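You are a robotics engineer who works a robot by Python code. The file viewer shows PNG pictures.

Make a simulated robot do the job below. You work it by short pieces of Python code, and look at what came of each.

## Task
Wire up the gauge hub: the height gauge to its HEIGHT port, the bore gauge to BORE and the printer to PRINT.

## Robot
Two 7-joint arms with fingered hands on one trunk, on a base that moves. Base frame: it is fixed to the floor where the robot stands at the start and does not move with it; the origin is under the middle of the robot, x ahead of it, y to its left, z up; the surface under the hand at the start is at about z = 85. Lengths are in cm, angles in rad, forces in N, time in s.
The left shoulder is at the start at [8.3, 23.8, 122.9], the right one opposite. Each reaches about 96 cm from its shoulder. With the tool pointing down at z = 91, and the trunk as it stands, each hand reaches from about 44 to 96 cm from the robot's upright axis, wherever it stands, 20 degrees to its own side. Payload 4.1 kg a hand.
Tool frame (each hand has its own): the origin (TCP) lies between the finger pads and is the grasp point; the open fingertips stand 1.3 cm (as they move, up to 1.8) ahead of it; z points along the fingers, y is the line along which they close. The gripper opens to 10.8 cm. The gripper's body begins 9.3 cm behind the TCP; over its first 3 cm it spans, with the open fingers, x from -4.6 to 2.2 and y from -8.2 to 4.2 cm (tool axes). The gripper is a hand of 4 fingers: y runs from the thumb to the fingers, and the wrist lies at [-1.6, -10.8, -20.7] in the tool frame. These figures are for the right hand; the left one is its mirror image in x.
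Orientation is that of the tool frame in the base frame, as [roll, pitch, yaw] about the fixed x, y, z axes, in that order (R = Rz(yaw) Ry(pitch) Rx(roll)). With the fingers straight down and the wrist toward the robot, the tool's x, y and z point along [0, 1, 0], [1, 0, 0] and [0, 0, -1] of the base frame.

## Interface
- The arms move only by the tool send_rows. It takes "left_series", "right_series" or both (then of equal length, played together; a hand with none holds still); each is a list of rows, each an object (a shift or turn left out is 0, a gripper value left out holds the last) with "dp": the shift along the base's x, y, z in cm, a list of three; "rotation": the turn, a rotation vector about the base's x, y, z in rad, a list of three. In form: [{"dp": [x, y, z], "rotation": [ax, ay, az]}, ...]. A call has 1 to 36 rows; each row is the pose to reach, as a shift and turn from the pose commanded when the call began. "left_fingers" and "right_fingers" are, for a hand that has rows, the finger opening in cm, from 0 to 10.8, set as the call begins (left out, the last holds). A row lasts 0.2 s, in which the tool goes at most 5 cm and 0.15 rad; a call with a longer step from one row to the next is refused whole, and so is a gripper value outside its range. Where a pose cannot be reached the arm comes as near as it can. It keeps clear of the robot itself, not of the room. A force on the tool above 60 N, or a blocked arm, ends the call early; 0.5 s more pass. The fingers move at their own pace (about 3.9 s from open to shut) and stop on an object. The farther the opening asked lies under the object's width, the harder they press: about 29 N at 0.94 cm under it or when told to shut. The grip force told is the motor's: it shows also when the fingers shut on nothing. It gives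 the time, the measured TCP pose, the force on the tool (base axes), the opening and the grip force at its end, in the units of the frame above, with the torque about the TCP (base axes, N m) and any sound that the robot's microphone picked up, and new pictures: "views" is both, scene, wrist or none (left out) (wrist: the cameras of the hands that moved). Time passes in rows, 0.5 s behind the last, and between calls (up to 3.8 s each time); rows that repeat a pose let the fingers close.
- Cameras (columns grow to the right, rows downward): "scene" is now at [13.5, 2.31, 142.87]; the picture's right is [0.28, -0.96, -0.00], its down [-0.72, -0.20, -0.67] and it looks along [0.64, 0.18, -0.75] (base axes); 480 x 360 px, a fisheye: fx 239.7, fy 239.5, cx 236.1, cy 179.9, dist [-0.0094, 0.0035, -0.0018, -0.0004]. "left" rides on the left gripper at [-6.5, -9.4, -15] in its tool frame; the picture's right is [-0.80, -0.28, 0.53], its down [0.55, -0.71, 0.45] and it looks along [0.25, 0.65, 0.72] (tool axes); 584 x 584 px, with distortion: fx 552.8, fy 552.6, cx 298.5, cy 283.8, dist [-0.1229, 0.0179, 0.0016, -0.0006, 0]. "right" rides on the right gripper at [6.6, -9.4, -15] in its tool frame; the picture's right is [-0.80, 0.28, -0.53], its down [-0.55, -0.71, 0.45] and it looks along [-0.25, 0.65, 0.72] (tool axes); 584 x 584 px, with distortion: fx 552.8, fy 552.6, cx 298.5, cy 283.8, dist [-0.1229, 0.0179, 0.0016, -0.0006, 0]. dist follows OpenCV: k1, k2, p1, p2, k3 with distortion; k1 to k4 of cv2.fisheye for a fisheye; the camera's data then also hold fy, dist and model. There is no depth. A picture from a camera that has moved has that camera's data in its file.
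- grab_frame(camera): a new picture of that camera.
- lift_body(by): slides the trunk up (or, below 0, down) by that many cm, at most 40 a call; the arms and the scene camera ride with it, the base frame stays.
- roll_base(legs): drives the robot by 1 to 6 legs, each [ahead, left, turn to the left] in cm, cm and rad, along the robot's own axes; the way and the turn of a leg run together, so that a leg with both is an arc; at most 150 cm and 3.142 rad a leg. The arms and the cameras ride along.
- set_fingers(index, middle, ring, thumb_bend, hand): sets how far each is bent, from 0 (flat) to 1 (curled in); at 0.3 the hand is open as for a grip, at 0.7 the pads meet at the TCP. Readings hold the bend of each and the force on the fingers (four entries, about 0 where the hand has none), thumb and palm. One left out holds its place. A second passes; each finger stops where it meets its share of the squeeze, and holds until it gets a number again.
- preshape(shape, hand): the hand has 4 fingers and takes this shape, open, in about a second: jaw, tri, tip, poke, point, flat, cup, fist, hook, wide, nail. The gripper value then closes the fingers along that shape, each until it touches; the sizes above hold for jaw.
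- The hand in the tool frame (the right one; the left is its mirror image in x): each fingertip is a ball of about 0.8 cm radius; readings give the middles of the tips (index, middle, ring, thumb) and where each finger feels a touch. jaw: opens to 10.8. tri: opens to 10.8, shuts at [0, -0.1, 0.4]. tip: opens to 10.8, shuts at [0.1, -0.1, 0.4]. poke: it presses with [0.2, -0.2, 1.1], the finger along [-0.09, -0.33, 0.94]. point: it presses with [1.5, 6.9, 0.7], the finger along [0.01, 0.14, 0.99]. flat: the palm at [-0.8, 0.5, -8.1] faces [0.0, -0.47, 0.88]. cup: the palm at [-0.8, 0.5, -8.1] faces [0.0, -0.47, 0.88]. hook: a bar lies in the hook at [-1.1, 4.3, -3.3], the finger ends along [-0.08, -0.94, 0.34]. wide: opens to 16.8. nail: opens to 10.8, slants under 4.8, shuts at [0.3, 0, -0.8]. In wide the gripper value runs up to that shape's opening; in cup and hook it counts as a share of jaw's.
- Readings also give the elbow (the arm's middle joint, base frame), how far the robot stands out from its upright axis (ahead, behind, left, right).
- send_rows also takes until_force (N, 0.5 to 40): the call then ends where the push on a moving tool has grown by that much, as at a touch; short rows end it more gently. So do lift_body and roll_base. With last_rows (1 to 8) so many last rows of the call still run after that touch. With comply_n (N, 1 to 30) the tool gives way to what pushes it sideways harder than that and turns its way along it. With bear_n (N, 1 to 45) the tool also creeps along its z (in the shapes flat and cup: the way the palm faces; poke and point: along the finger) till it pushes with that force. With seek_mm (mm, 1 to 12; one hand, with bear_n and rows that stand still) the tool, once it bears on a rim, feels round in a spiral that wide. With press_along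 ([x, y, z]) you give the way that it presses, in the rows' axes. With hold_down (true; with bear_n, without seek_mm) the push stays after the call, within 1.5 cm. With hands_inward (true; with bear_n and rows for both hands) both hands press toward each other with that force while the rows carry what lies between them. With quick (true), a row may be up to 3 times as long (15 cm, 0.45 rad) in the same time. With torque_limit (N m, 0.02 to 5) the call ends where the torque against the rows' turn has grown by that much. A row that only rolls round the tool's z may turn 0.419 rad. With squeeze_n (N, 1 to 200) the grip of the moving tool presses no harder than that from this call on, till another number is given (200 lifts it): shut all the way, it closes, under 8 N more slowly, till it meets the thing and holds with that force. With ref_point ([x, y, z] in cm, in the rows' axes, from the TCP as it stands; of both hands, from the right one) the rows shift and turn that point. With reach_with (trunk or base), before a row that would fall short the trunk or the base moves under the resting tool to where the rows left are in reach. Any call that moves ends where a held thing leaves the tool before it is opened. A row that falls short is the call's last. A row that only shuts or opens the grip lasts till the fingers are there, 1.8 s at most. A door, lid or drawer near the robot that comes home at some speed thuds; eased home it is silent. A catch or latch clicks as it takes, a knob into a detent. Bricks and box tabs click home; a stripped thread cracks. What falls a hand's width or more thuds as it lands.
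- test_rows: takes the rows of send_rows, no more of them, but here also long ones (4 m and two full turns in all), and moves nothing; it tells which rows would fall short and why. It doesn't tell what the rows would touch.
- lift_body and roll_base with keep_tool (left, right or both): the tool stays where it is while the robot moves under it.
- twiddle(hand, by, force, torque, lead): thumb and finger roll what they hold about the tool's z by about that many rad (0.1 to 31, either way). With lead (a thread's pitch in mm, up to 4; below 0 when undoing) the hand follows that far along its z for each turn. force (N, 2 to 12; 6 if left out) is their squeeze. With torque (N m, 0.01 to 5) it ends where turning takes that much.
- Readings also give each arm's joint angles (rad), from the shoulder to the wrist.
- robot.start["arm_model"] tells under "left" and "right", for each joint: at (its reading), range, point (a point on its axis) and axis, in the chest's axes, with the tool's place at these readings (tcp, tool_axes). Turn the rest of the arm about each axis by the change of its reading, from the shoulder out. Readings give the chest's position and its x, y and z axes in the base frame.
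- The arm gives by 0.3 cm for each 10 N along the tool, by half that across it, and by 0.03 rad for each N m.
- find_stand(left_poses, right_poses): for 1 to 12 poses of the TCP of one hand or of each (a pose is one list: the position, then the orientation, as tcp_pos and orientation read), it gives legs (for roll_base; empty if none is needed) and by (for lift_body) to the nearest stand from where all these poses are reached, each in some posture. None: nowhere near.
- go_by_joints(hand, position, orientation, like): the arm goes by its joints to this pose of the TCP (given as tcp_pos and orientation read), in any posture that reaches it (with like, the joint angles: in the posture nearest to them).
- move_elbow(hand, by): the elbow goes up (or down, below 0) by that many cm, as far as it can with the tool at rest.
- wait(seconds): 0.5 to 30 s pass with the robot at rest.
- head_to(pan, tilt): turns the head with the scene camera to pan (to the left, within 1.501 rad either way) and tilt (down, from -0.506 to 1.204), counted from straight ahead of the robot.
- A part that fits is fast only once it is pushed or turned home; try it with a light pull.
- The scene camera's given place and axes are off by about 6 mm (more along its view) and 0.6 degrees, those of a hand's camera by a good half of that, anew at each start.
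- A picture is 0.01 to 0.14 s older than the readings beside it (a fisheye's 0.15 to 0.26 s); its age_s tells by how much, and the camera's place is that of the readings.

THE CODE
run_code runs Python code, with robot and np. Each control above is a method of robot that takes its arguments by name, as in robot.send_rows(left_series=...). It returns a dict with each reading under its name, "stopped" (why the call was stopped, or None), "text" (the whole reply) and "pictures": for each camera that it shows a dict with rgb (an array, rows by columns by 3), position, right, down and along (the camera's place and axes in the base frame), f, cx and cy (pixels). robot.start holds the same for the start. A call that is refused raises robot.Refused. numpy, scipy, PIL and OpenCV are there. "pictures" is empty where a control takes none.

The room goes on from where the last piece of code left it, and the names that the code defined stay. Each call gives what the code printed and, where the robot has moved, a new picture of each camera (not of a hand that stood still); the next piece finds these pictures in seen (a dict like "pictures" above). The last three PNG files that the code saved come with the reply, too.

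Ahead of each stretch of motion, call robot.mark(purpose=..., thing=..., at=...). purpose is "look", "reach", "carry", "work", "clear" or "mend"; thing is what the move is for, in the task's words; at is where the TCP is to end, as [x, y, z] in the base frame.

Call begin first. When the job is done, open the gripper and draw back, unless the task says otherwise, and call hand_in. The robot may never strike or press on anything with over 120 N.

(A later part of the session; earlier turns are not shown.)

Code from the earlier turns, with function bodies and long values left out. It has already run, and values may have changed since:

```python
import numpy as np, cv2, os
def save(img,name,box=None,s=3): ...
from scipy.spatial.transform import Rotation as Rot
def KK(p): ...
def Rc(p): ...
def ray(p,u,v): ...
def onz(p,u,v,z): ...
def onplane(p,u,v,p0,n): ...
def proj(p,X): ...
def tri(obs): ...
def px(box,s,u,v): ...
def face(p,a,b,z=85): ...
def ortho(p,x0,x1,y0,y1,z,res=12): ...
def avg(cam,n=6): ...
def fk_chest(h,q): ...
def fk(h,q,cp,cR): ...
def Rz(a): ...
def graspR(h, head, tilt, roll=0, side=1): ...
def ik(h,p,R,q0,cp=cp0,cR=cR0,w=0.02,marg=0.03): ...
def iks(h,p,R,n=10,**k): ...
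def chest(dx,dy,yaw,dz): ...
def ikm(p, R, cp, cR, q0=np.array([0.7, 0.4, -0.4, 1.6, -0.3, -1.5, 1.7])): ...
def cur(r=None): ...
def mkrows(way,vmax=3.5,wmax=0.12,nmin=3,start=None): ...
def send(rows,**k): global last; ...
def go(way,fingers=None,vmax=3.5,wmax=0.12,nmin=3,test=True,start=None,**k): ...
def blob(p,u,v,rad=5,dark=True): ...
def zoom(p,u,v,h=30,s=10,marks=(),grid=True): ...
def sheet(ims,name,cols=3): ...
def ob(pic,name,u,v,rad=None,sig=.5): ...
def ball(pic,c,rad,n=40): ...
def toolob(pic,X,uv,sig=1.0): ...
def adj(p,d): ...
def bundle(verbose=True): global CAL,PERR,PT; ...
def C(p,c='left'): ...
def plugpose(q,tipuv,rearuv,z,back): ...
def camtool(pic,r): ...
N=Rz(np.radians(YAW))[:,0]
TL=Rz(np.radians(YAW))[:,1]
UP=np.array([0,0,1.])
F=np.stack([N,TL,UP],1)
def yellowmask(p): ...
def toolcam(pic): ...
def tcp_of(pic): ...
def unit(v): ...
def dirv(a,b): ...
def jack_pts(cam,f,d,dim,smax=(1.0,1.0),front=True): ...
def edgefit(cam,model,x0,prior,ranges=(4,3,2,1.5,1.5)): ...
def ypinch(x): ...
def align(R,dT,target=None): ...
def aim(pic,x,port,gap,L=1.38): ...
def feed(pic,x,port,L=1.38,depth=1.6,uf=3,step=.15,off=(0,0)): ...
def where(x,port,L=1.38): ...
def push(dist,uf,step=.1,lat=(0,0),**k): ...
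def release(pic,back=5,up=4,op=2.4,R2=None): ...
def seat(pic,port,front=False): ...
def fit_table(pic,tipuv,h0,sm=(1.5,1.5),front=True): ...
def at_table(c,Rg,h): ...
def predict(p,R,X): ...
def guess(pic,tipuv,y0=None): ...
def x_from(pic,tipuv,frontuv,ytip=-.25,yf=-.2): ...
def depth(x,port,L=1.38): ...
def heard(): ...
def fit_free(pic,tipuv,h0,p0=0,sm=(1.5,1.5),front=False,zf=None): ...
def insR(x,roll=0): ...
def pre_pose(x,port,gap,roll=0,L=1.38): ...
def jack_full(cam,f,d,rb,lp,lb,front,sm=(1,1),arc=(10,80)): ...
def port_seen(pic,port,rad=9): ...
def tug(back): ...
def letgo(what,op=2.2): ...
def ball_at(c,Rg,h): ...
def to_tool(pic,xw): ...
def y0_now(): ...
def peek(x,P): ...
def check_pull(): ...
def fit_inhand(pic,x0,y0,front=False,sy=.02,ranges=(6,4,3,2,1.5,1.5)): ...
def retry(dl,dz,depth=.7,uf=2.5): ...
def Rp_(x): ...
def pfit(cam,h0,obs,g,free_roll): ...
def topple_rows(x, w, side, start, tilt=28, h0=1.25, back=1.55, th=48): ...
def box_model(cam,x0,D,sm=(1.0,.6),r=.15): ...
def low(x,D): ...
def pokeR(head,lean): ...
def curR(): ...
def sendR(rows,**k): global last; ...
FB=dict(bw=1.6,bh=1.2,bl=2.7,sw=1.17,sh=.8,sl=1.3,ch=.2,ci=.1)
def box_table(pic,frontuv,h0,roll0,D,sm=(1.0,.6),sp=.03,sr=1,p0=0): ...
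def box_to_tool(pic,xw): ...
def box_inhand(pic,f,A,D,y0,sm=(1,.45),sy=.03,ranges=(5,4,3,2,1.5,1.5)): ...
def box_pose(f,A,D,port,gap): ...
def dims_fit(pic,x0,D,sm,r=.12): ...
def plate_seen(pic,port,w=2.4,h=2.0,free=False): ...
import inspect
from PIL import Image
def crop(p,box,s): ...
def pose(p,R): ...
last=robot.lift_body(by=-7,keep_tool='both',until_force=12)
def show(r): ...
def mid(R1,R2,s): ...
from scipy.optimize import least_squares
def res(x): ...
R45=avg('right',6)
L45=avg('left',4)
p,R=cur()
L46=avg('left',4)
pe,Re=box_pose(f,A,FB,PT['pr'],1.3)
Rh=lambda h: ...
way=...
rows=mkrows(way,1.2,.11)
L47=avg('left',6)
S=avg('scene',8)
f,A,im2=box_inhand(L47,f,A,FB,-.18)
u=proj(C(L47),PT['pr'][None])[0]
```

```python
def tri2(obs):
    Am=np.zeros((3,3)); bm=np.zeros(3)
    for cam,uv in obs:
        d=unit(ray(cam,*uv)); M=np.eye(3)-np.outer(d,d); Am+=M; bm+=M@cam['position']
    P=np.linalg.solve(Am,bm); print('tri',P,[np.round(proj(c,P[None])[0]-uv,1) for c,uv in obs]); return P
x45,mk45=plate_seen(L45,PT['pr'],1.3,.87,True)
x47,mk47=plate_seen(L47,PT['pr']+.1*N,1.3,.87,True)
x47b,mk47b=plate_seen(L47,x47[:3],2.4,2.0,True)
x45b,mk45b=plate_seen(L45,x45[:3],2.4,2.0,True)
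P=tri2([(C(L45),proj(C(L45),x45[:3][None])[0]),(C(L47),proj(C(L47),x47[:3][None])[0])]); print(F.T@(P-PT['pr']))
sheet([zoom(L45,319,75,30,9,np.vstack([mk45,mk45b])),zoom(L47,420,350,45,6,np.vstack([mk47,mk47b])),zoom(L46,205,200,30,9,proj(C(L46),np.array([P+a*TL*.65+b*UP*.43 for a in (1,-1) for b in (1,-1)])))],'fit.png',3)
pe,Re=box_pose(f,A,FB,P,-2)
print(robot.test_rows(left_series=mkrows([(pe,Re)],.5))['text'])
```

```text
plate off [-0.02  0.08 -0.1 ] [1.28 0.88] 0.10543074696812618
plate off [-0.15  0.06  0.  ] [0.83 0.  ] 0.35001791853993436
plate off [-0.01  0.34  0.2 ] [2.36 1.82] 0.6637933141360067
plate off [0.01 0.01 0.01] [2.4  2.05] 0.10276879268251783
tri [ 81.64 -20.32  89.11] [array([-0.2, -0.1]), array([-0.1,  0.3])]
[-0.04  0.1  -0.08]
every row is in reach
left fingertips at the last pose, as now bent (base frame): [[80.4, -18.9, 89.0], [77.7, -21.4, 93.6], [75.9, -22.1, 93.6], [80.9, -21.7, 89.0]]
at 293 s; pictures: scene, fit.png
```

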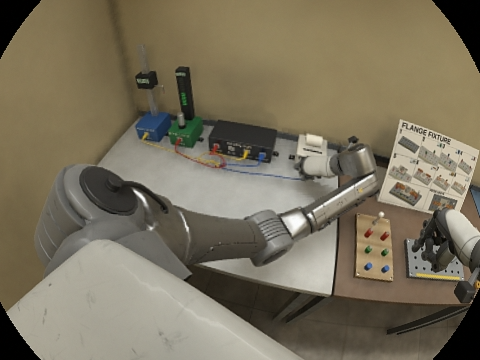

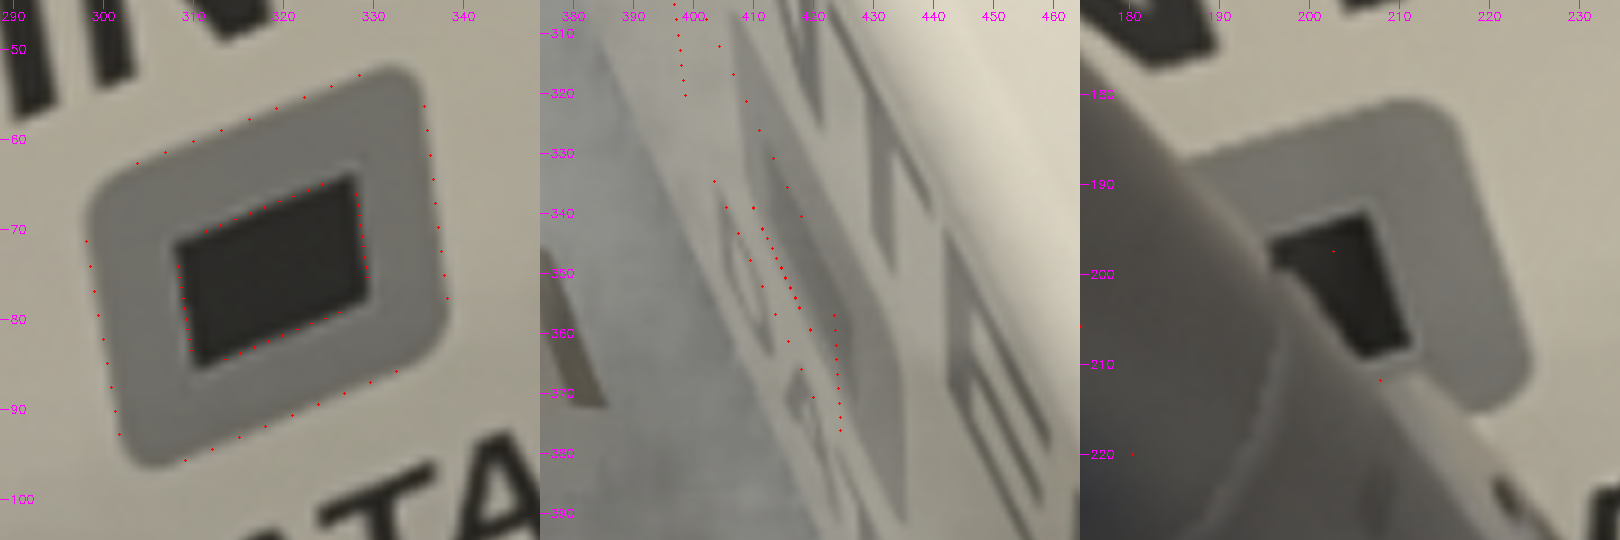

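```python
P=tri2([(C(L45),proj(C(L45),x45[:3][None])[0]),(C(L47),np.array([419.4,349.6]))]); print(F.T@(P-PT['pr']))
P2=tri2([(C(L45),np.array([328,63.8])),(C(L46),np.array([206.1,193])),(C(L47),np.array([426.3,358]))]); print(F.T@(P2+.64*TL-.44*UP-PT['pr']))
cp=np.array(last['chest position']); cR=np.array(last['chest axes']).T
q0=np.array(last['left_joint angles']); print(fk('left',q0,cp,cR)[0])
pe,Re=box_pose(f,A,FB,P,0)
for q3 in np.arange(-1.6,.8,.3):
    def ff(q):
        a,B,_=fk('left',q,cp,cR); return np.r_[a-pe,30*Rot.from_matrix(B@Re.T).as_rotvec(),10*(q[2]-q3)]
    r=least_squares(ff,q0); print(np.round(r.x,2),np.round(fk('left',r.x,cp,cR)[2][3],1),round(r.cost,3))
def rect(pic,P,dyaw=0,dp=0,res=50,a=(-5,5),b=(-3.4,3)):
    Rm=Rz(dyaw)@Rot.from_rotvec(TL*dp).as_matrix()
    l=np.arange(a[1],a[0],-1/res); z=np.arange(b[1],b[0],-1/res); Z,Lm=np.meshgrid(z,l,indexing='ij')
    Q=P+Lm.reshape(-1,1)*(Rm@TL)+Z.reshape(-1,1)*(Rm@UP)
    uv=proj(C(pic),Q).astype(np.float32).reshape(*Z.shape,2); return cv2.remap(pic['rgb'],uv[...,0],uv[...,1],cv2.INTER_CUBIC)
sheet([rect(L45,P),rect(L46,P),rect(L47,P)],'fit.png',3)
```

```text
tri [ 81.78 -20.34  89.04] [array([-0.4, -0.2]), array([-0.3,  0.8])]
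[ 0.1   0.05 -0.15]
tri [ 81.92 -21.04  89.53] [array([ 0.1, -1.6]), array([-1.6,  1.9]), array([1.1, 1.8])]
[ 0.11 -0.01 -0.1 ]
[ 77.42 -20.81  88.59]
[ 1.24  0.53 -1.6   1.34  1.16 -1.86  3.37] [ 58.3  -5.9 119.1] 0.0
[ 1.07  0.48 -1.3   1.3   0.87 -2.03  3.24] [ 56.2  -5.1 113.1] 0.0
[ 0.91  0.37 -1.    1.23  0.5  -2.14  3.03] [ 53.   -6.6 107.4] 0.0
[ 0.81  0.22 -0.7   1.13  0.08 -2.15  2.78] [ 49.4 -10.  103.4] 0.0
[ 0.76  0.05 -0.4   1.04 -0.33 -2.08  2.56] [ 46.2 -14.3 101.6] 0.0
[ 0.75 -0.1  -0.1   0.97 -0.68 -1.97  2.41] [ 43.8 -18.4 101.4] 0.0
[ 0.78 -0.23  0.2   0.93 -0.98 -1.84  2.31] [ 42.1 -22.1 102.3] 0.0
[ 0.84 -0.33  0.5   0.91 -1.25 -1.71  2.26] [ 41.  -25.4 103.9] 0.0
[ 0.93 -0.42  0.8   0.9  -1.49 -1.58  2.24] [ 40.3 -28.  105.9] 0.0
at 293 s; pictures: fit.png
```

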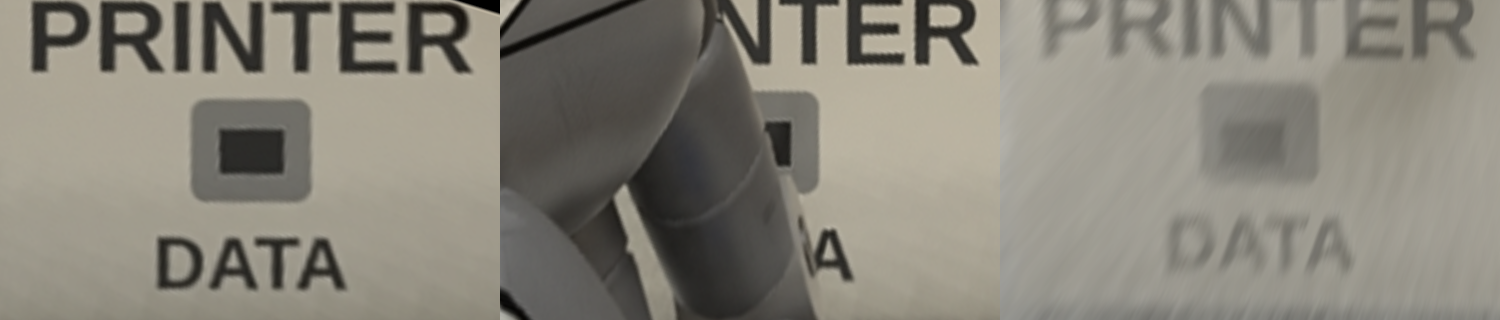

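```python
from scipy.ndimage import gaussian_filter, map_coordinates
from scipy.optimize import minimize
P45=P.copy(); cam45=C(L45); d45=unit(x45b[:3]-cam45['position']); P45=cam45['position']+d45*((P-cam45['position'])@d45)
def samp(pic,P,Lm,Z,dyaw=0):
    Q=P+Lm.reshape(-1,1)*(Rz(dyaw)@TL)+Z.reshape(-1,1)*UP
    uv=proj(C(pic),Q); g=np.log(pic['rgb'].astype(float).mean(2)+10)
    return map_coordinates(g,[uv[:,1],uv[:,0]],order=1).reshape(Z.shape)
def face_fit(pic,P0,P45,keep=None):
    l=np.arange(4.8,-4.8,-.04); z=np.arange(2.75,-3.1,-.04); Z,Lm=np.meshgrid(z,l,indexing='ij')
    T=samp(L45,P45,Lm,Z); hole=(abs(Lm)<.95)&(abs(Z)<.8); T[hole]=np.median(T[(abs(Lm)<1.05)&(abs(Z)<.9)&~hole])
    m=((Z>1.25)|((abs(Lm)<2.2)))&~hole
    if keep is not None: m&=keep(Lm,Z)
    def bp(a,s): 
        b=gaussian_filter(a,s)-gaussian_filter(a,4*s); return b/np.sqrt(gaussian_filter(b*b,20)+1e-5)
    x=np.zeros(4); v=unit(P0-C(pic)['position']); e2=unit(np.cross(v,N)); e3=np.cross(v,e2); B=np.stack([v,e2*.3,e3*.06],1)
    for s_ in (5,2.5):
        Tb=bp(T,s_)[m]
        def cost(x): return -np.corrcoef(Tb,bp(samp(pic,P0+B@x[:3],Lm,Z,x[3]*.02),s_)[m])[0,1]
        r=minimize(cost,x,method='Nelder-Mead',options=dict(initial_simplex=np.vstack([x,x+.25*np.eye(4)]),xatol=.004,fatol=1e-5)); x=r.x
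    Pn=P0+B@x[:3]; print('face',Pn,F.T@(Pn-PT['pr']),'dyaw',np.degrees(x[3]*.02),'corr',-r.fun); return Pn
for dd in (-.2,0,.2):
    print(P45+dd*d45); Pn=face_fit(L47,P+.05*N,P45+dd*d45)
```

```text
[ 81.61 -20.3   89.13]
face [ 81.83 -20.39  89.17] [ 0.14 -0.   -0.01] dyaw -0.008090403567644708 corr 0.9485086030378531
[ 81.78 -20.35  89.04]
face [ 81.84 -20.33  89.08] [ 0.16  0.05 -0.11] dyaw -0.0059857608055350064 corr 0.9485706272631107
[ 81.95 -20.4   88.94]
face [ 81.85 -20.28  88.99] [ 0.18  0.11 -0.2 ] dyaw -0.010308528546682155 corr 0.9484213897936823
at 293 s; pictures: none, as the robot has not moved
```

```python
P45=P45-.13*d45
Pp=np.array([81.83,-20.37,89.14])
pe,Re=box_pose(f,A,FB,Pp,.25); print(pe,cur()[0])
robot.mark(purpose='carry',thing="printer cable's plug",at=pe.tolist())
go([(pe,Re)],vmax=.5)
L48=avg('left',6)
f,A,im2=box_inhand(L48,f,A,FB,-.18)
Pn=face_fit(L48,Pp,P45,keep=lambda l,z:(z>-1.2))
p,R=tcp_of(L48); tip=p+R@(f+A[:,0]*FB['sl']); print('tip-port',F.T@(tip-Pn),'ypr',Rot.from_matrix(F.T@R@A).as_euler('ZYX',degrees=True),y0_now())
sheet([zoom(L48,375,365,45,6),im2],'fit.png',2)
```

```text
[ 78.78 -20.62  88.2 ] [ 77.78 -20.95  88.31]
4 rows
t 294.1 stopped: None
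   [('tcp_pos', [78.61, -20.52, 88.16]), ('orientation', [3.094, 0.394, -2.897]), ('contact_force', [-0.3, 0.0, -0.4]), ('moment', [-0.01, 0.04, 0.0]), ('grip_width', 1.22), ('grasp_force', 5.6), ('finger forces', [5.7, 0.0, 0.0, 0.1, 5.4, 0.0]), ('fingertips', [[-0.31, 1.34, -0.68], [0.89, -0.25, -6.31], [2.75, -0.42, -7.01], [-0.14, -1.48, -0.9]]), ('touch', [[-0.19, 0.76, -0.83], None, None, [-0.13, -0.91, -0.84]]), ('joint angles', [0.735, -0.063, -0.182, 1.018, -0.607, -2.016, 2.433]), ('elbow', [44.02, -17.12, 100.88])] R [-0.8, -1.0, 0.0] []
front [-1.74 -0.36 -0.32] change ypr [0.38 0.41 0.58] axis [-0.93 -0.08  0.37] pinch axis in plug [-0.08  1.    0.03] ball [-1.61  0.1  -0.08] rms 0.20
face [ 81.82 -20.59  89.18] [ 0.09 -0.2  -0.01] dyaw -0.1306445666160235 corr 0.8694933585758934
tip-port [-0.29  0.29 -0.04] ypr [ 0.57 -0.6   0.59] -0.19999999999999996
at 294 s; pictures: scene, left, fit.png
```

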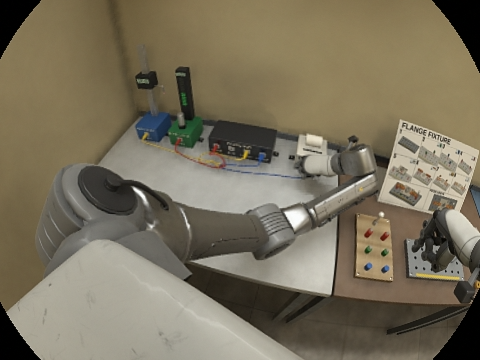

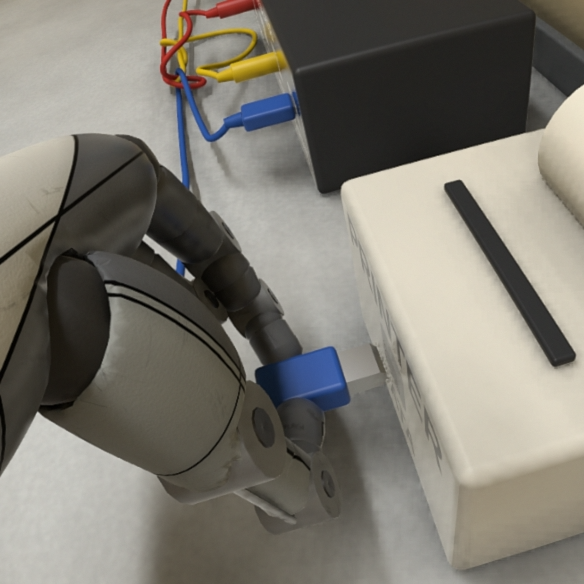

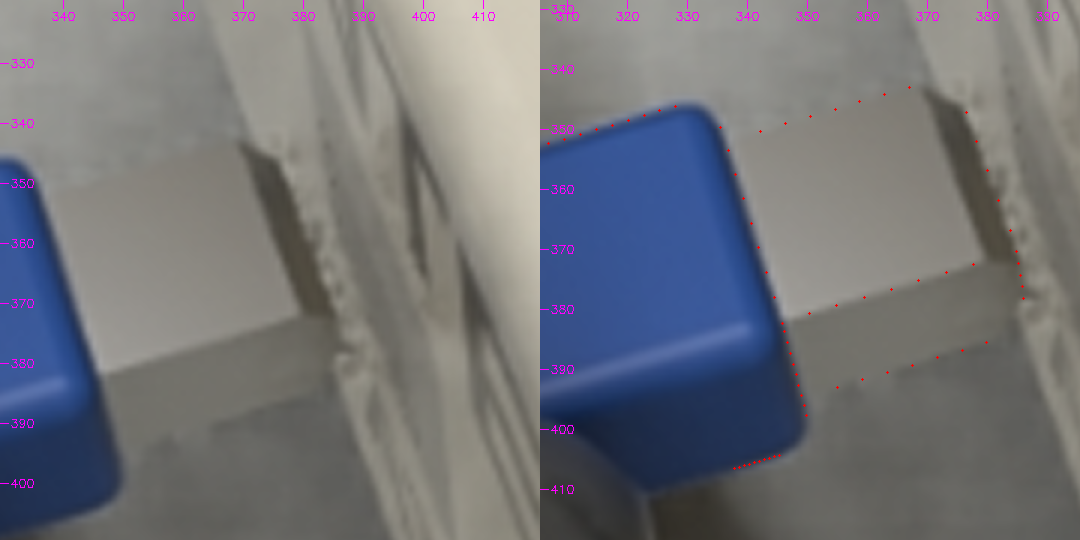

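```python
L48=avg('left',12)
def enh(pic,lo=95,hi=175):
    q=dict(pic); q['rgb']=np.clip((pic['rgb'].astype(float)-lo)/(hi-lo)*255,0,255).astype(np.uint8); return q
cor=lambda P,w,h: np.array([P+a*TL*w/2+b*UP*h/2 for a in (1,-1) for b in (1,-1)])
print(tcp_of(L48)[0],tcp_of(L47)[0])
Pn=face_fit(L48,Pp,P45,keep=lambda l,z:(z>-1.2))
p,R=tcp_of(L48); tip=p+R@(f+A[:,0]*FB['sl']); print('tip-port',F.T@(tip-Pn))
te=tip+N*((Pn-tip)@N-.035)
sheet([zoom(enh(L48),385,365,50,6,proj(C(L48),np.vstack([cor(Pn-.035*N,1.28,.88),cor(Pn,2.4,2.03)]))),zoom(enh(L48),385,365,50,6,proj(C(L48),cor(te,1.28,.88))),zoom(enh(L47),420,350,50,6,proj(C(L47),np.vstack([cor(Pp-.035*N,1.28,.88),cor(Pp,2.4,2.03)])))],'fit.png',3)
sheet([rect(L45,P45),rect(enh(L47),Pp),rect(enh(L48),Pn)],'a.png',3)
```

```text
[ 78.69 -20.59  88.17] [ 77.68 -20.79  88.33]
face [ 81.82 -20.59  89.18] [ 0.09 -0.2  -0.01] dyaw -0.13176183399360641 corr 0.8697690243708047
tip-port [-0.29  0.29 -0.04]
at 294 s; pictures: fit.png, a.png
```

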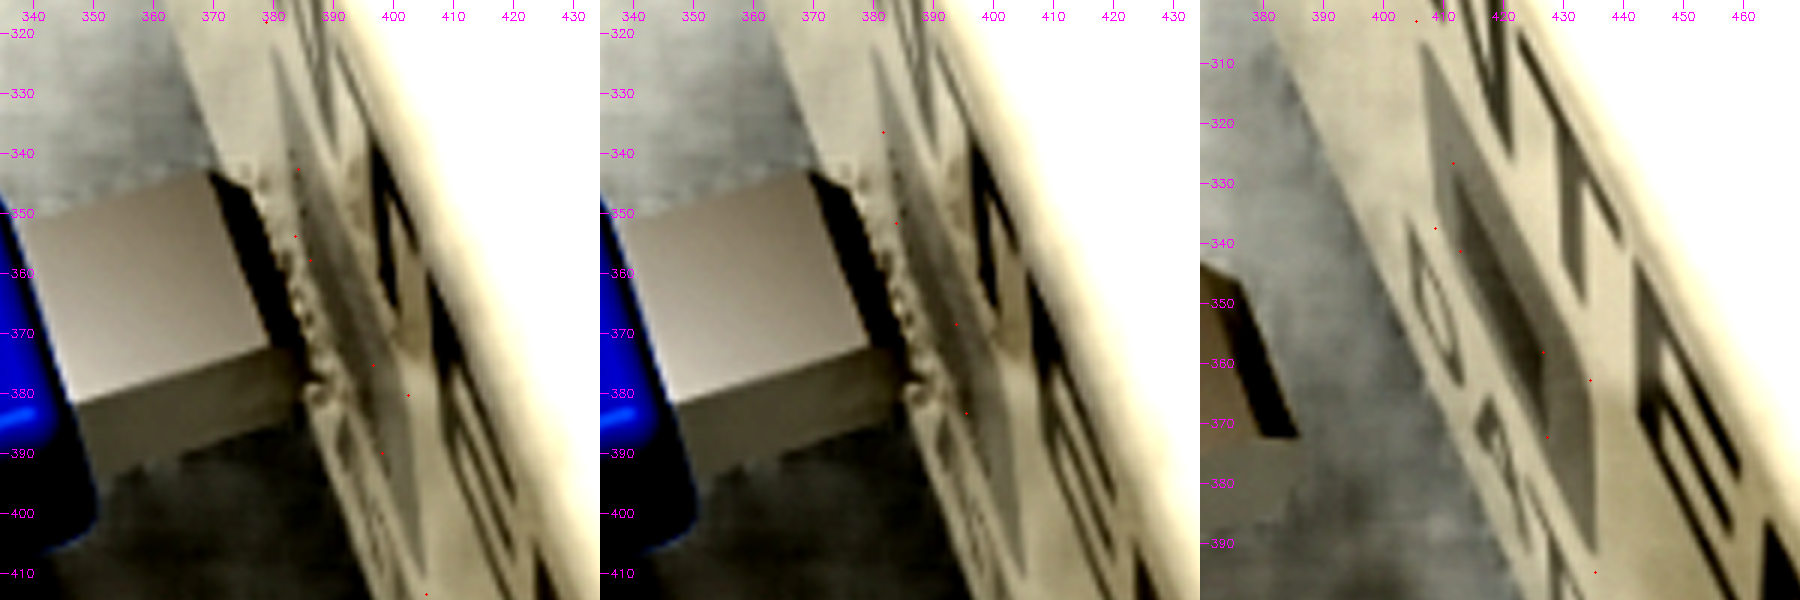

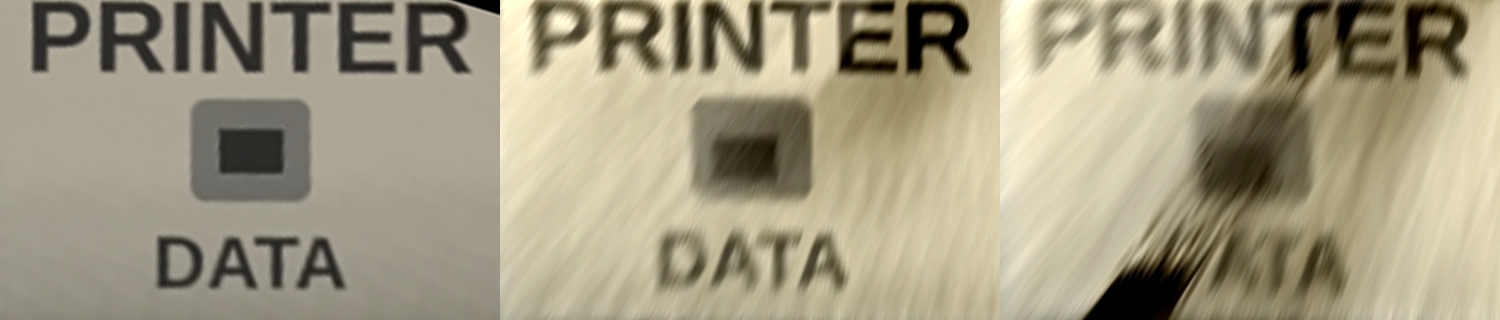

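```python
robot.mark(purpose='work',thing="printer cable's plug",at=(cur()[0]+1.6*N).tolist())
lat=-.25*TL+.08*UP
rows=[dict(dp=(lat*.6).tolist()),dict(dp=(lat+.03*N).tolist())]+[dict(dp=(lat+N*s).tolist()) for s in np.arange(.1,.95,.1)]
send(rows,until_force=3)
L49=avg('left',8)
f2,A2,im2=box_inhand(L49,f,A,dict(FB,sl=.8),-.18,ranges=(3,2,1.5))
Pn2=face_fit(L49,Pn,P45,keep=lambda l,z:(z>1.2))
p,R=tcp_of(L49); tip=p+R@(f2+A2[:,0]*FB['sl']); print('tip-port',F.T@(tip-Pn),F.T@(tip-Pn2))
sheet([zoom(L49,355,365,45,6),im2],'fit.png',2)
```

```text
t 296.1 stopped: stopped in row 8 (left hand): the force on the tool changed by as much as was asked; the commanded pose now lies on the row's line, as far along as the tool got
   [('tcp_pos', [79.07, -20.84, 88.33]), ('orientation', [3.094, 0.394, -2.896]), ('contact_force', [-2.1, -0.1, 0.0]), ('moment', [-0.02, -0.02, -0.02]), ('grip_width', 1.24), ('grasp_force', 7.3), ('finger forces', [6.7, 0.0, 0.1, 0.0, 6.2, 0.0]), ('fingertips', [[-0.18, 1.48, -0.72], [0.92, -0.18, -6.28], [2.65, -0.37, -7.15], [-0.14, -1.48, -0.9]]), ('touch', [[-0.14, 0.81, -0.8], None, None, [-0.09, -0.98, -0.91]]), ('joint angles', [0.75, -0.063, -0.176, 1.0, -0.604, -2.011, 2.436]), ('elbow', [44.25, -17.5, 101.06])] R [0.1, 0.9, 0.3] []
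front [-1.68 -0.32 -0.34] change ypr [ 0.88 -1.3  -0.46] axis [-0.92 -0.07  0.39] pinch axis in plug [-0.07  1.    0.04] ball [-1.55  0.09 -0.11] rms 0.13
face [ 81.84 -20.47  89.07] [ 0.13 -0.09 -0.11] dyaw -0.12685240234200706 corr 0.7923065707778677
tip-port [0.02 0.15 0.04] [-0.02  0.03  0.14]
at 296 s; pictures: scene, left, fit.png
```

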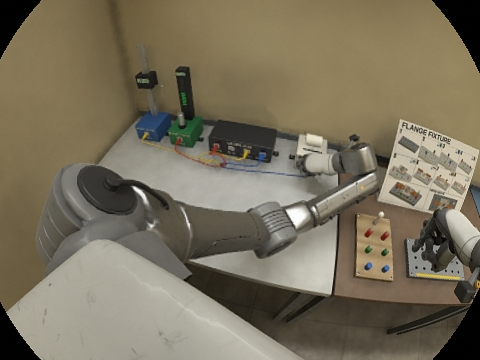

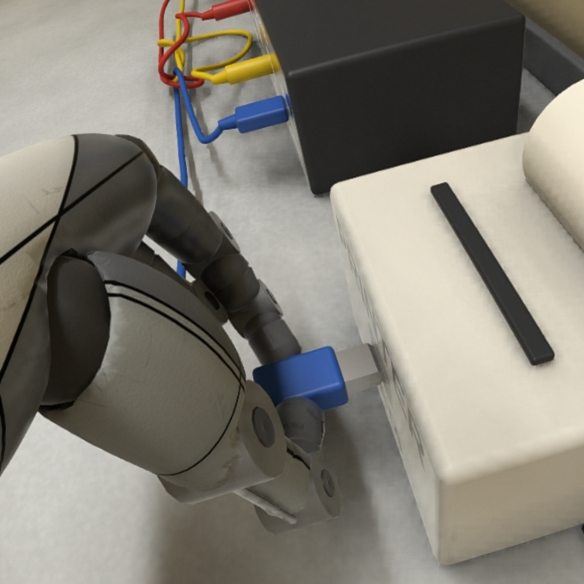

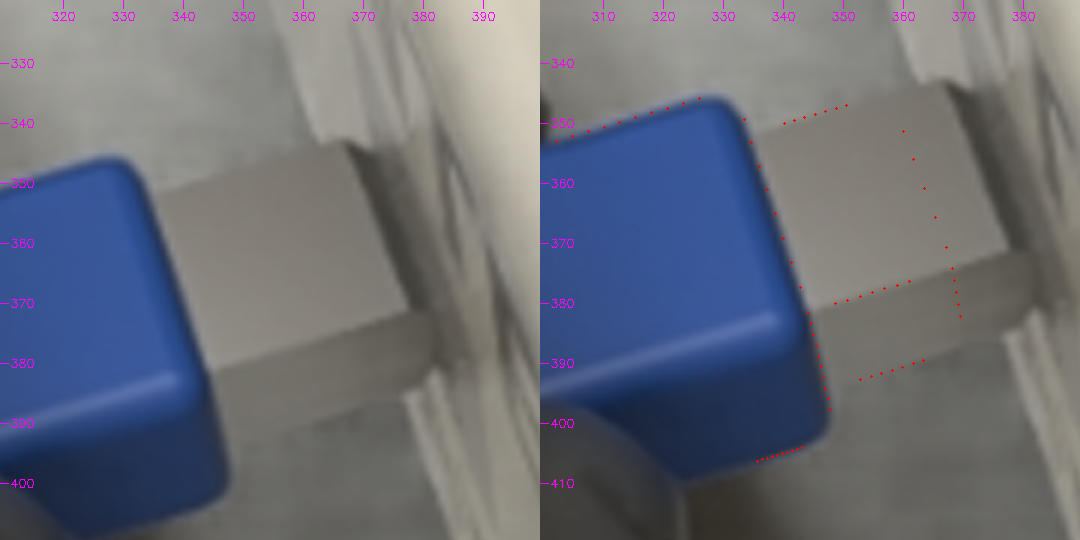

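```python
R49=avg('right',10); L49=avg('left',16)
sheet([zoom(R49,167,138,50,6),zoom(enh(L49,60,170),370,365,50,6),zoom(enh(L48,60,170),375,365,50,6)],'fit.png',3)
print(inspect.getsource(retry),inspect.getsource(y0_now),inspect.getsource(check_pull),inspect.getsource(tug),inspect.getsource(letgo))
```

```text
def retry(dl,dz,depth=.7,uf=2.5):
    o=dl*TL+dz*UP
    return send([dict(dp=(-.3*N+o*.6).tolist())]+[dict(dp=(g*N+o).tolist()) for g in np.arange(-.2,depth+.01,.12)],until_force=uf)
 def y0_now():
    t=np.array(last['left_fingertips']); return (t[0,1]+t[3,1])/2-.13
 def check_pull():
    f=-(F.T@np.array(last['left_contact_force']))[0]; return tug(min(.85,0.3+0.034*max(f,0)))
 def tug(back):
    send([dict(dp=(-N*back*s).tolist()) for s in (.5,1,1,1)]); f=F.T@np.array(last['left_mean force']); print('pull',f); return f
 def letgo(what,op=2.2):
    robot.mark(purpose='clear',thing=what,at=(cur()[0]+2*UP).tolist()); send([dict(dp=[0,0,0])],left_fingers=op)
at 296 s; pictures: fit.png
```

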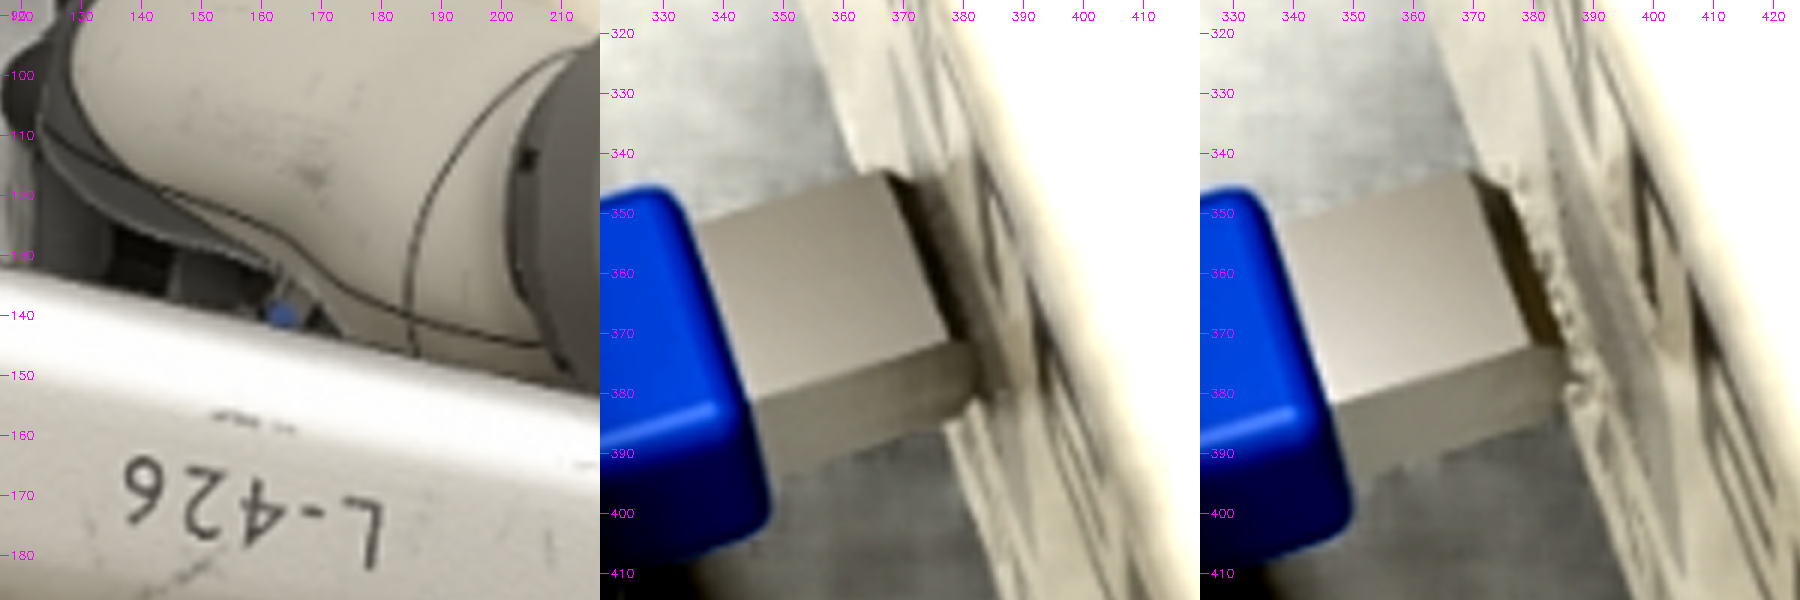

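```python
f2,A2,im2=box_inhand(L49,f,A,dict(FB,sl=1.25),-.12,ranges=(3,2,1.5,1.5))
p,R=tcp_of(L49); tip=p+R@(f2+A2[:,0]*FB['sl']); print(tip,proj(C(L49),tip[None]), F.T@unit(tip-C(L49)['position']))
def rr(P,w=2.4,h=2.03,r=.3):
    out=[]
    for a,b in ((1,1),(-1,-1)):
        for t in np.linspace(0,np.pi/2,5): out.append(P+a*TL*(w/2-r+r*np.cos(t))+b*UP*(h/2-r+r*np.sin(t)))
        out+= [P+a*TL*(w/2)+b*UP*(h/2-.7),P+a*TL*(w/2-.7)+b*UP*h/2]
    return np.array(out)
e=enh(L49,90,170)
mk=proj(C(L49),rr(tip))
sheet([zoom(e,372,325,20,14),zoom(e,372,325,20,14,mk),zoom(e,389,398,20,14),zoom(e,389,398,20,14,mk),cv2.resize(im2,(560,560)),zoom(L45,319,75,28,10,proj(C(L45),rr(P45)))],'fit.png',2)
```

```text
front [-1.67 -0.3  -0.3 ] change ypr [ 0.81 -1.01 -0.44] axis [-0.92 -0.07  0.39] pinch axis in plug [-0.07  1.    0.04] ball [-1.55  0.06 -0.06] rms 0.18
[ 81.81 -20.42  89.18] [[378.59 361.7 ]] [ 0.09  0.54 -0.84]
at 296 s; pictures: fit.png
```

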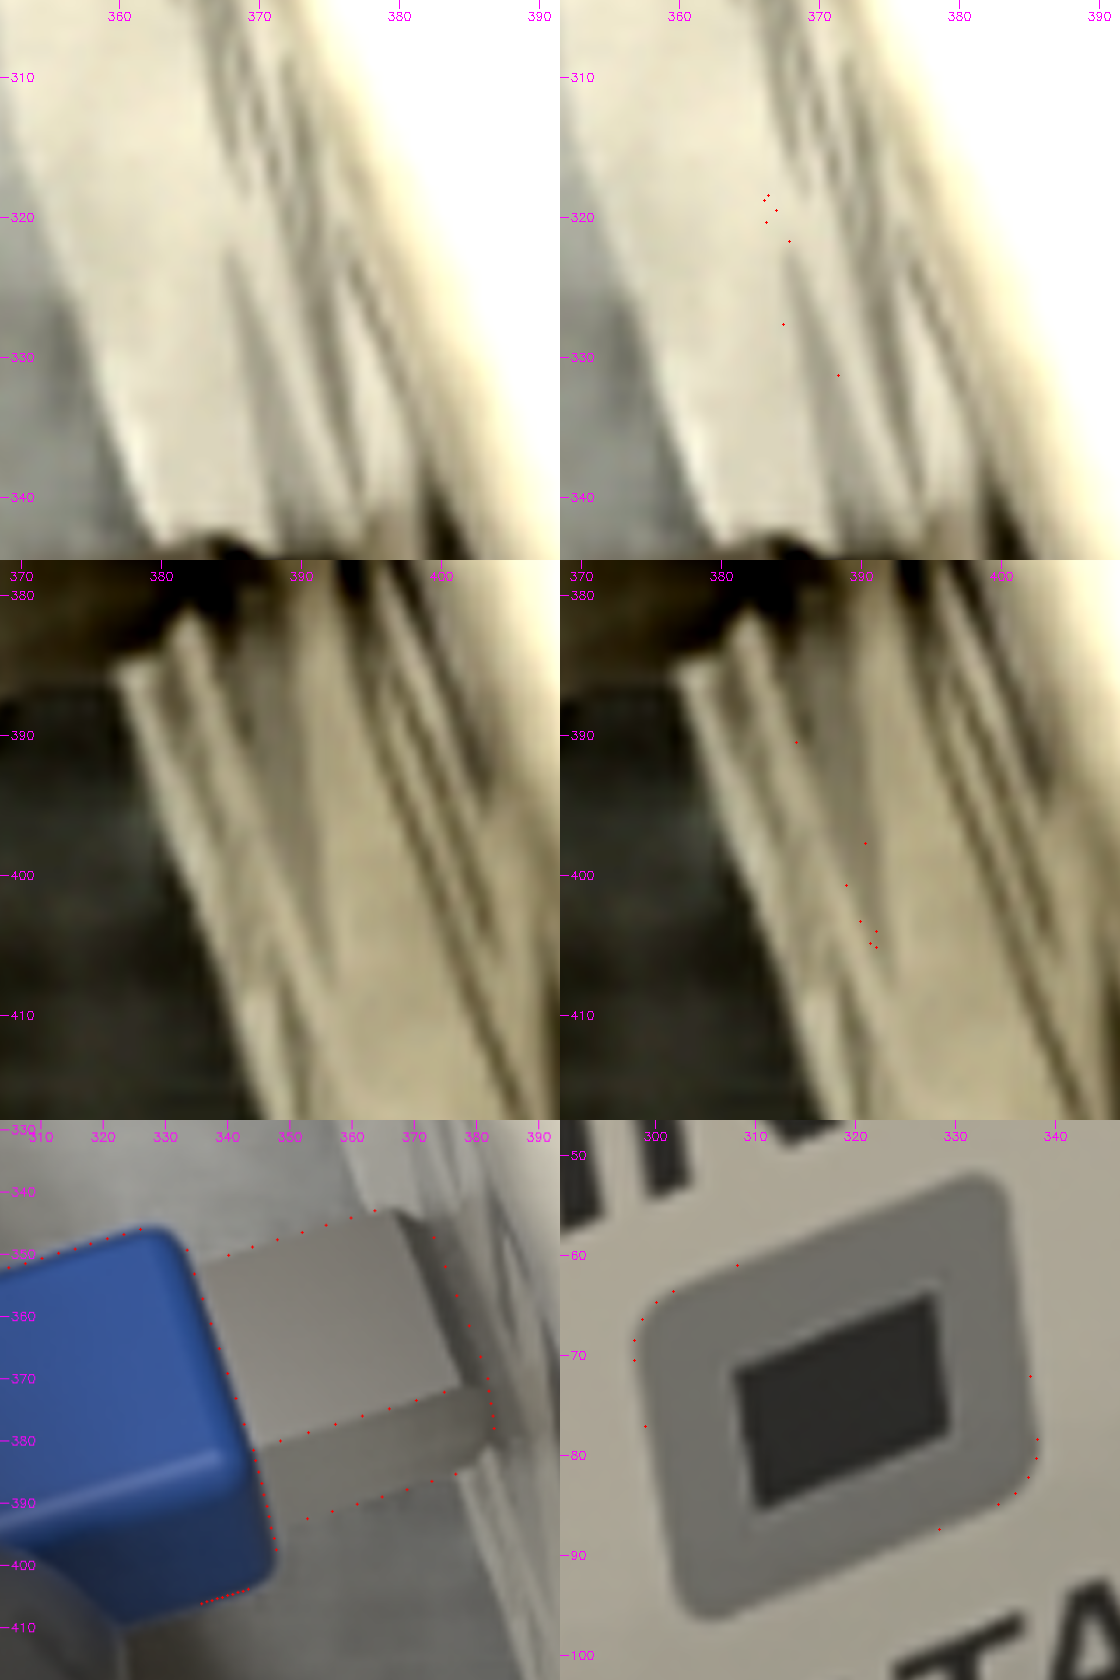

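```python
f,A=f2,A2
retry(-.12,-.03,depth=.8,uf=3)
L50=avg('left',12)
f2,A2,im2=box_inhand(L50,f,A,dict(FB,sl=1.25),-.12,ranges=(3,2,1.5,1.5))
p,R=tcp_of(L50); tip=p+R@(f2+A2[:,0]*FB['sl']); print('tip-port',F.T@(tip-Pn2))
sheet([zoom(enh(L50,60,175),360,365,50,6),cv2.resize(im2,(600,600))],'fit.png',2)
```

```text
t 298.6 stopped: stopped in row 10 (left hand): the force on the tool changed by as much as was asked; the commanded pose now lies on the row's line, as far along as the tool got
   [('tcp_pos', [79.45, -20.81, 88.34]), ('orientation', [3.094, 0.394, -2.897]), ('contact_force', [-0.8, -0.8, -1.2]), ('moment', [0.02, -0.05, -0.04]), ('grip_width', 1.24), ('grasp_force', 10.5), ('finger forces', [9.8, 0.0, 0.0, 0.0, 10.2, 0.0]), ('fingertips', [[-0.22, 1.3, -0.8], [0.92, -0.18, -6.28], [2.65, -0.37, -7.15], [-0.14, -1.48, -0.9]]), ('touch', [[-0.23, 0.78, -0.8], None, None, [-0.2, -0.86, -0.75]]), ('joint angles', [0.759, -0.049, -0.195, 0.988, -0.572, -2.009, 2.45]), ('elbow', [44.72, -17.06, 101.42])] R [0.7, 0.0, 0.3] []
front [-1.7  -0.37 -0.33] change ypr [-2.63  1.7  -0.16] axis [-0.93 -0.11  0.36] pinch axis in plug [-0.11  0.99  0.05] ball [-1.59  0.07 -0.05] rms 0.22
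tip-port [ 0.42 -0.13  0.24]
at 299 s; pictures: scene, left, fit.png
```

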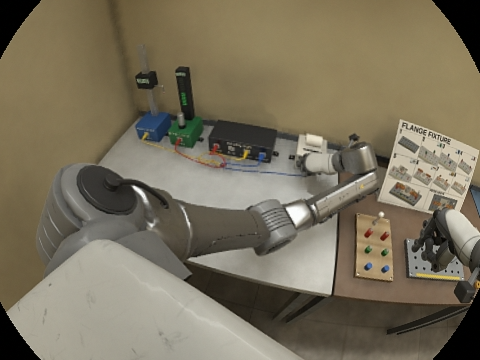

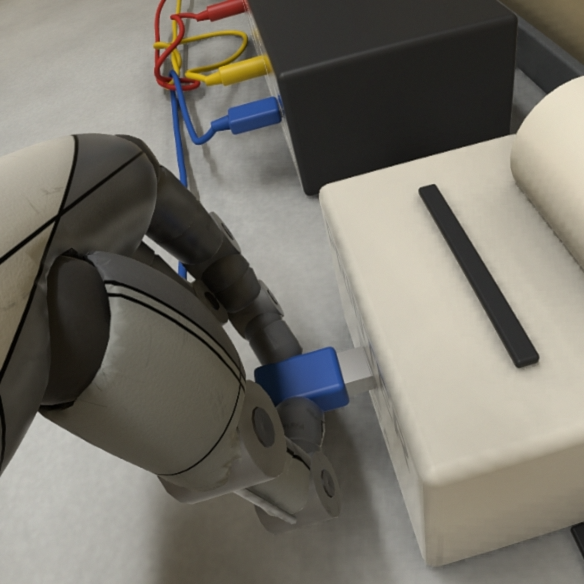

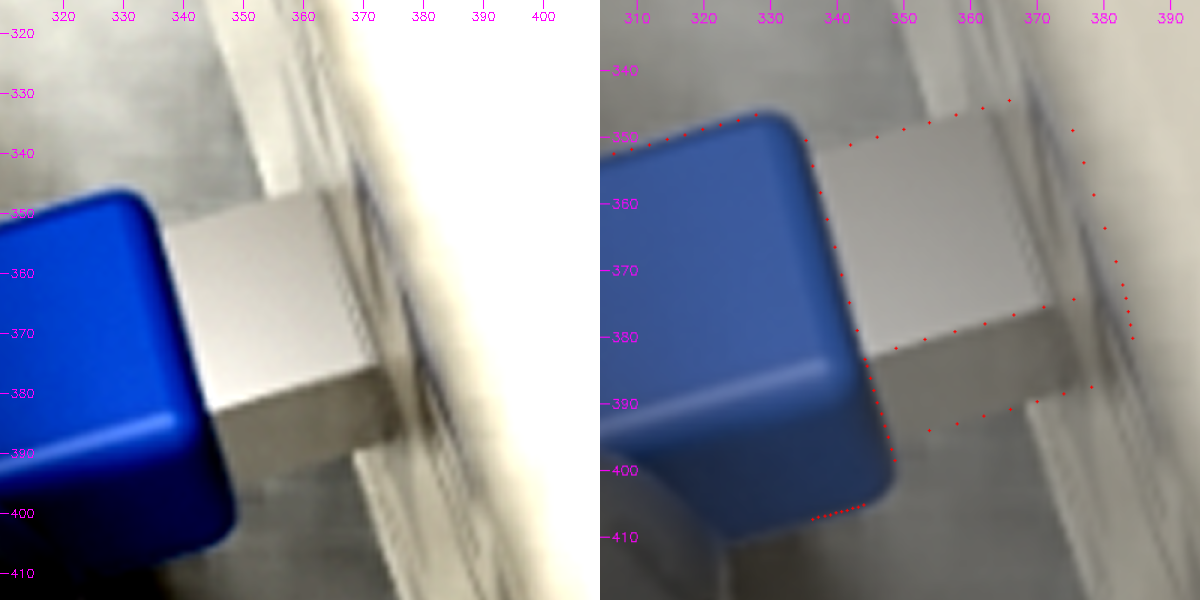

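```python
push(.9,8,lat=(-.06,-.06),squeeze_n=16,left_fingers=0); h1=heard()
L51=avg('left',6)
f2,A2,im2=box_inhand(L51,f2,A2,dict(FB,sl=.55),-.12,ranges=(3,2,1.5,1.5))
p,R=tcp_of(L51); tip=p+R@(f2+A2[:,0]*FB['sl']); print('tip-port',F.T@(tip-Pn2),h1)
sheet([zoom(L51,340,370,50,6),cv2.resize(im2,(600,600))],'fit.png',2)
```

```text
t 300.9 stopped: stopped in row 9 (left hand): the force on the tool changed by as much as was asked; the commanded pose now lies on the row's line, as far along as the tool got
   [('tcp_pos', [79.93, -20.73, 88.4]), ('orientation', [3.094, 0.394, -2.897]), ('contact_force', [-3.1, -0.2, 0.2]), ('moment', [-0.04, -0.03, -0.04]), ('grip_width', 1.15), ('grasp_force', 16.1), ('finger forces', [15.2, 0.0, 0.0, 0.1, 15.3, 0.1]), ('fingertips', [[-0.18, 1.24, -0.78], [0.92, -0.18, -6.28], [2.65, -0.37, -7.15], [-0.14, -1.48, -0.9]]), ('touch', [[-0.19, 0.79, -0.87], None, None, [-0.1, -0.82, -0.72]]), ('joint angles', [0.77, -0.033, -0.222, 0.972, -0.534, -2.009, 2.468]), ('elbow', [45.31, -16.86, 101.81])] R [-0.3, 0.8, 0.1] []
front [-1.69 -0.38 -0.4 ] change ypr [-0.62  0.49  0.69] axis [-0.93 -0.12  0.35] pinch axis in plug [-0.12  0.99  0.03] ball [-1.55  0.06 -0.1 ] rms 0.28
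tip-port [ 0.73 -0.3   0.34] []
at 301 s; pictures: scene, left, fit.png
```

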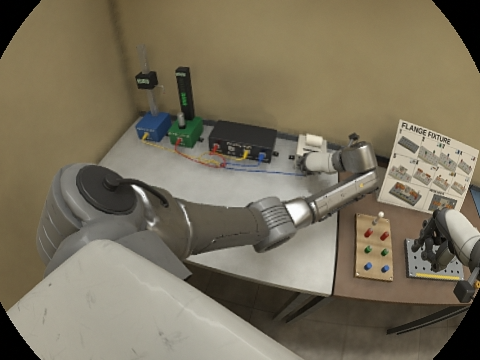

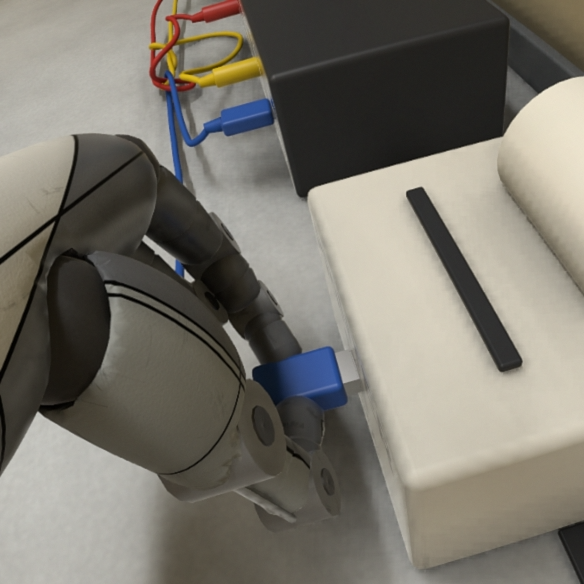

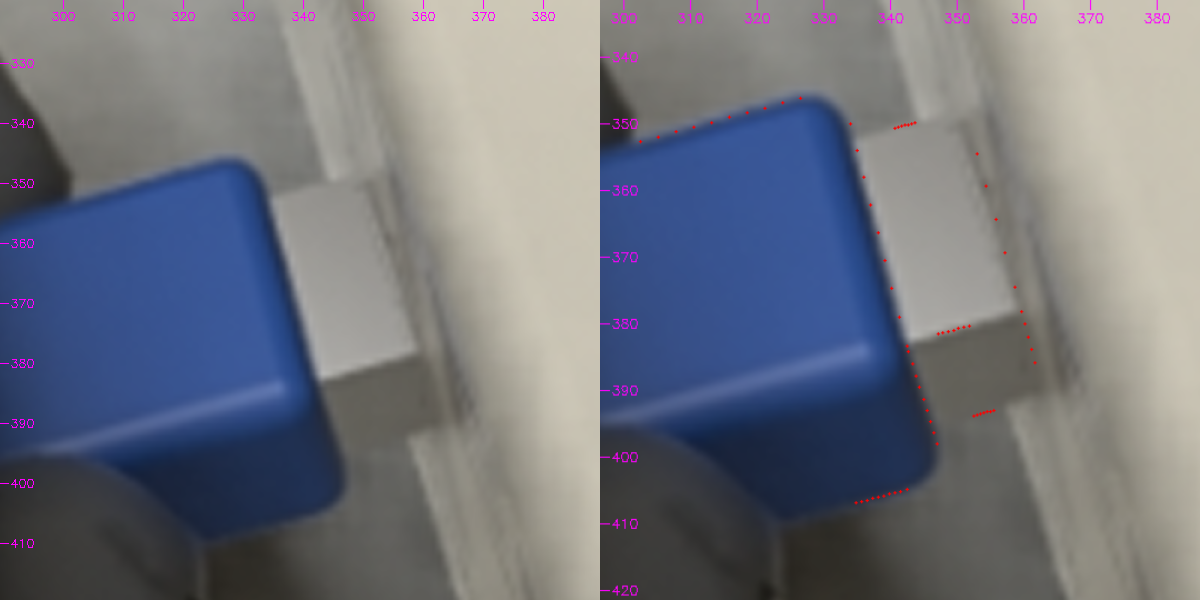

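```python
push(1.1,14,step=.13,lat=(-.04,-.04),squeeze_n=27,left_fingers=0); h1=heard()
L52=avg('left',6)
sheet([zoom(L52,335,370,50,6)],'fit.png',1)
```

```text
t 302.8 stopped: stopped in row 7 (left hand): the force on the tool changed by as much as was asked; the commanded pose now lies on the row's line, as far along as the tool got
   [('tcp_pos', [80.18, -20.66, 88.3]), ('orientation', [3.097, 0.396, -2.895]), ('contact_force', [-2.5, 0.7, 3.0]), ('moment', [-0.07, -0.06, 0.02]), ('grip_width', 1.15), ('grasp_force', 27.3), ('finger forces', [24.9, 0.0, 0.1, 0.0, 24.2, 0.0]), ('fingertips', [[-0.28, 1.34, -0.74], [0.92, -0.18, -6.28], [2.65, -0.37, -7.15], [-0.19, -1.37, -0.81]]), ('touch', [[-0.14, 0.95, -0.67], None, None, [0.12, -0.79, -0.4]]), ('joint angles', [0.777, -0.031, -0.218, 0.956, -0.532, -2.0, 2.473]), ('elbow', [45.3, -16.85, 101.96])] R [-1.1, 0.2, 0.2] []
at 303 s; pictures: scene, left, fit.png
```

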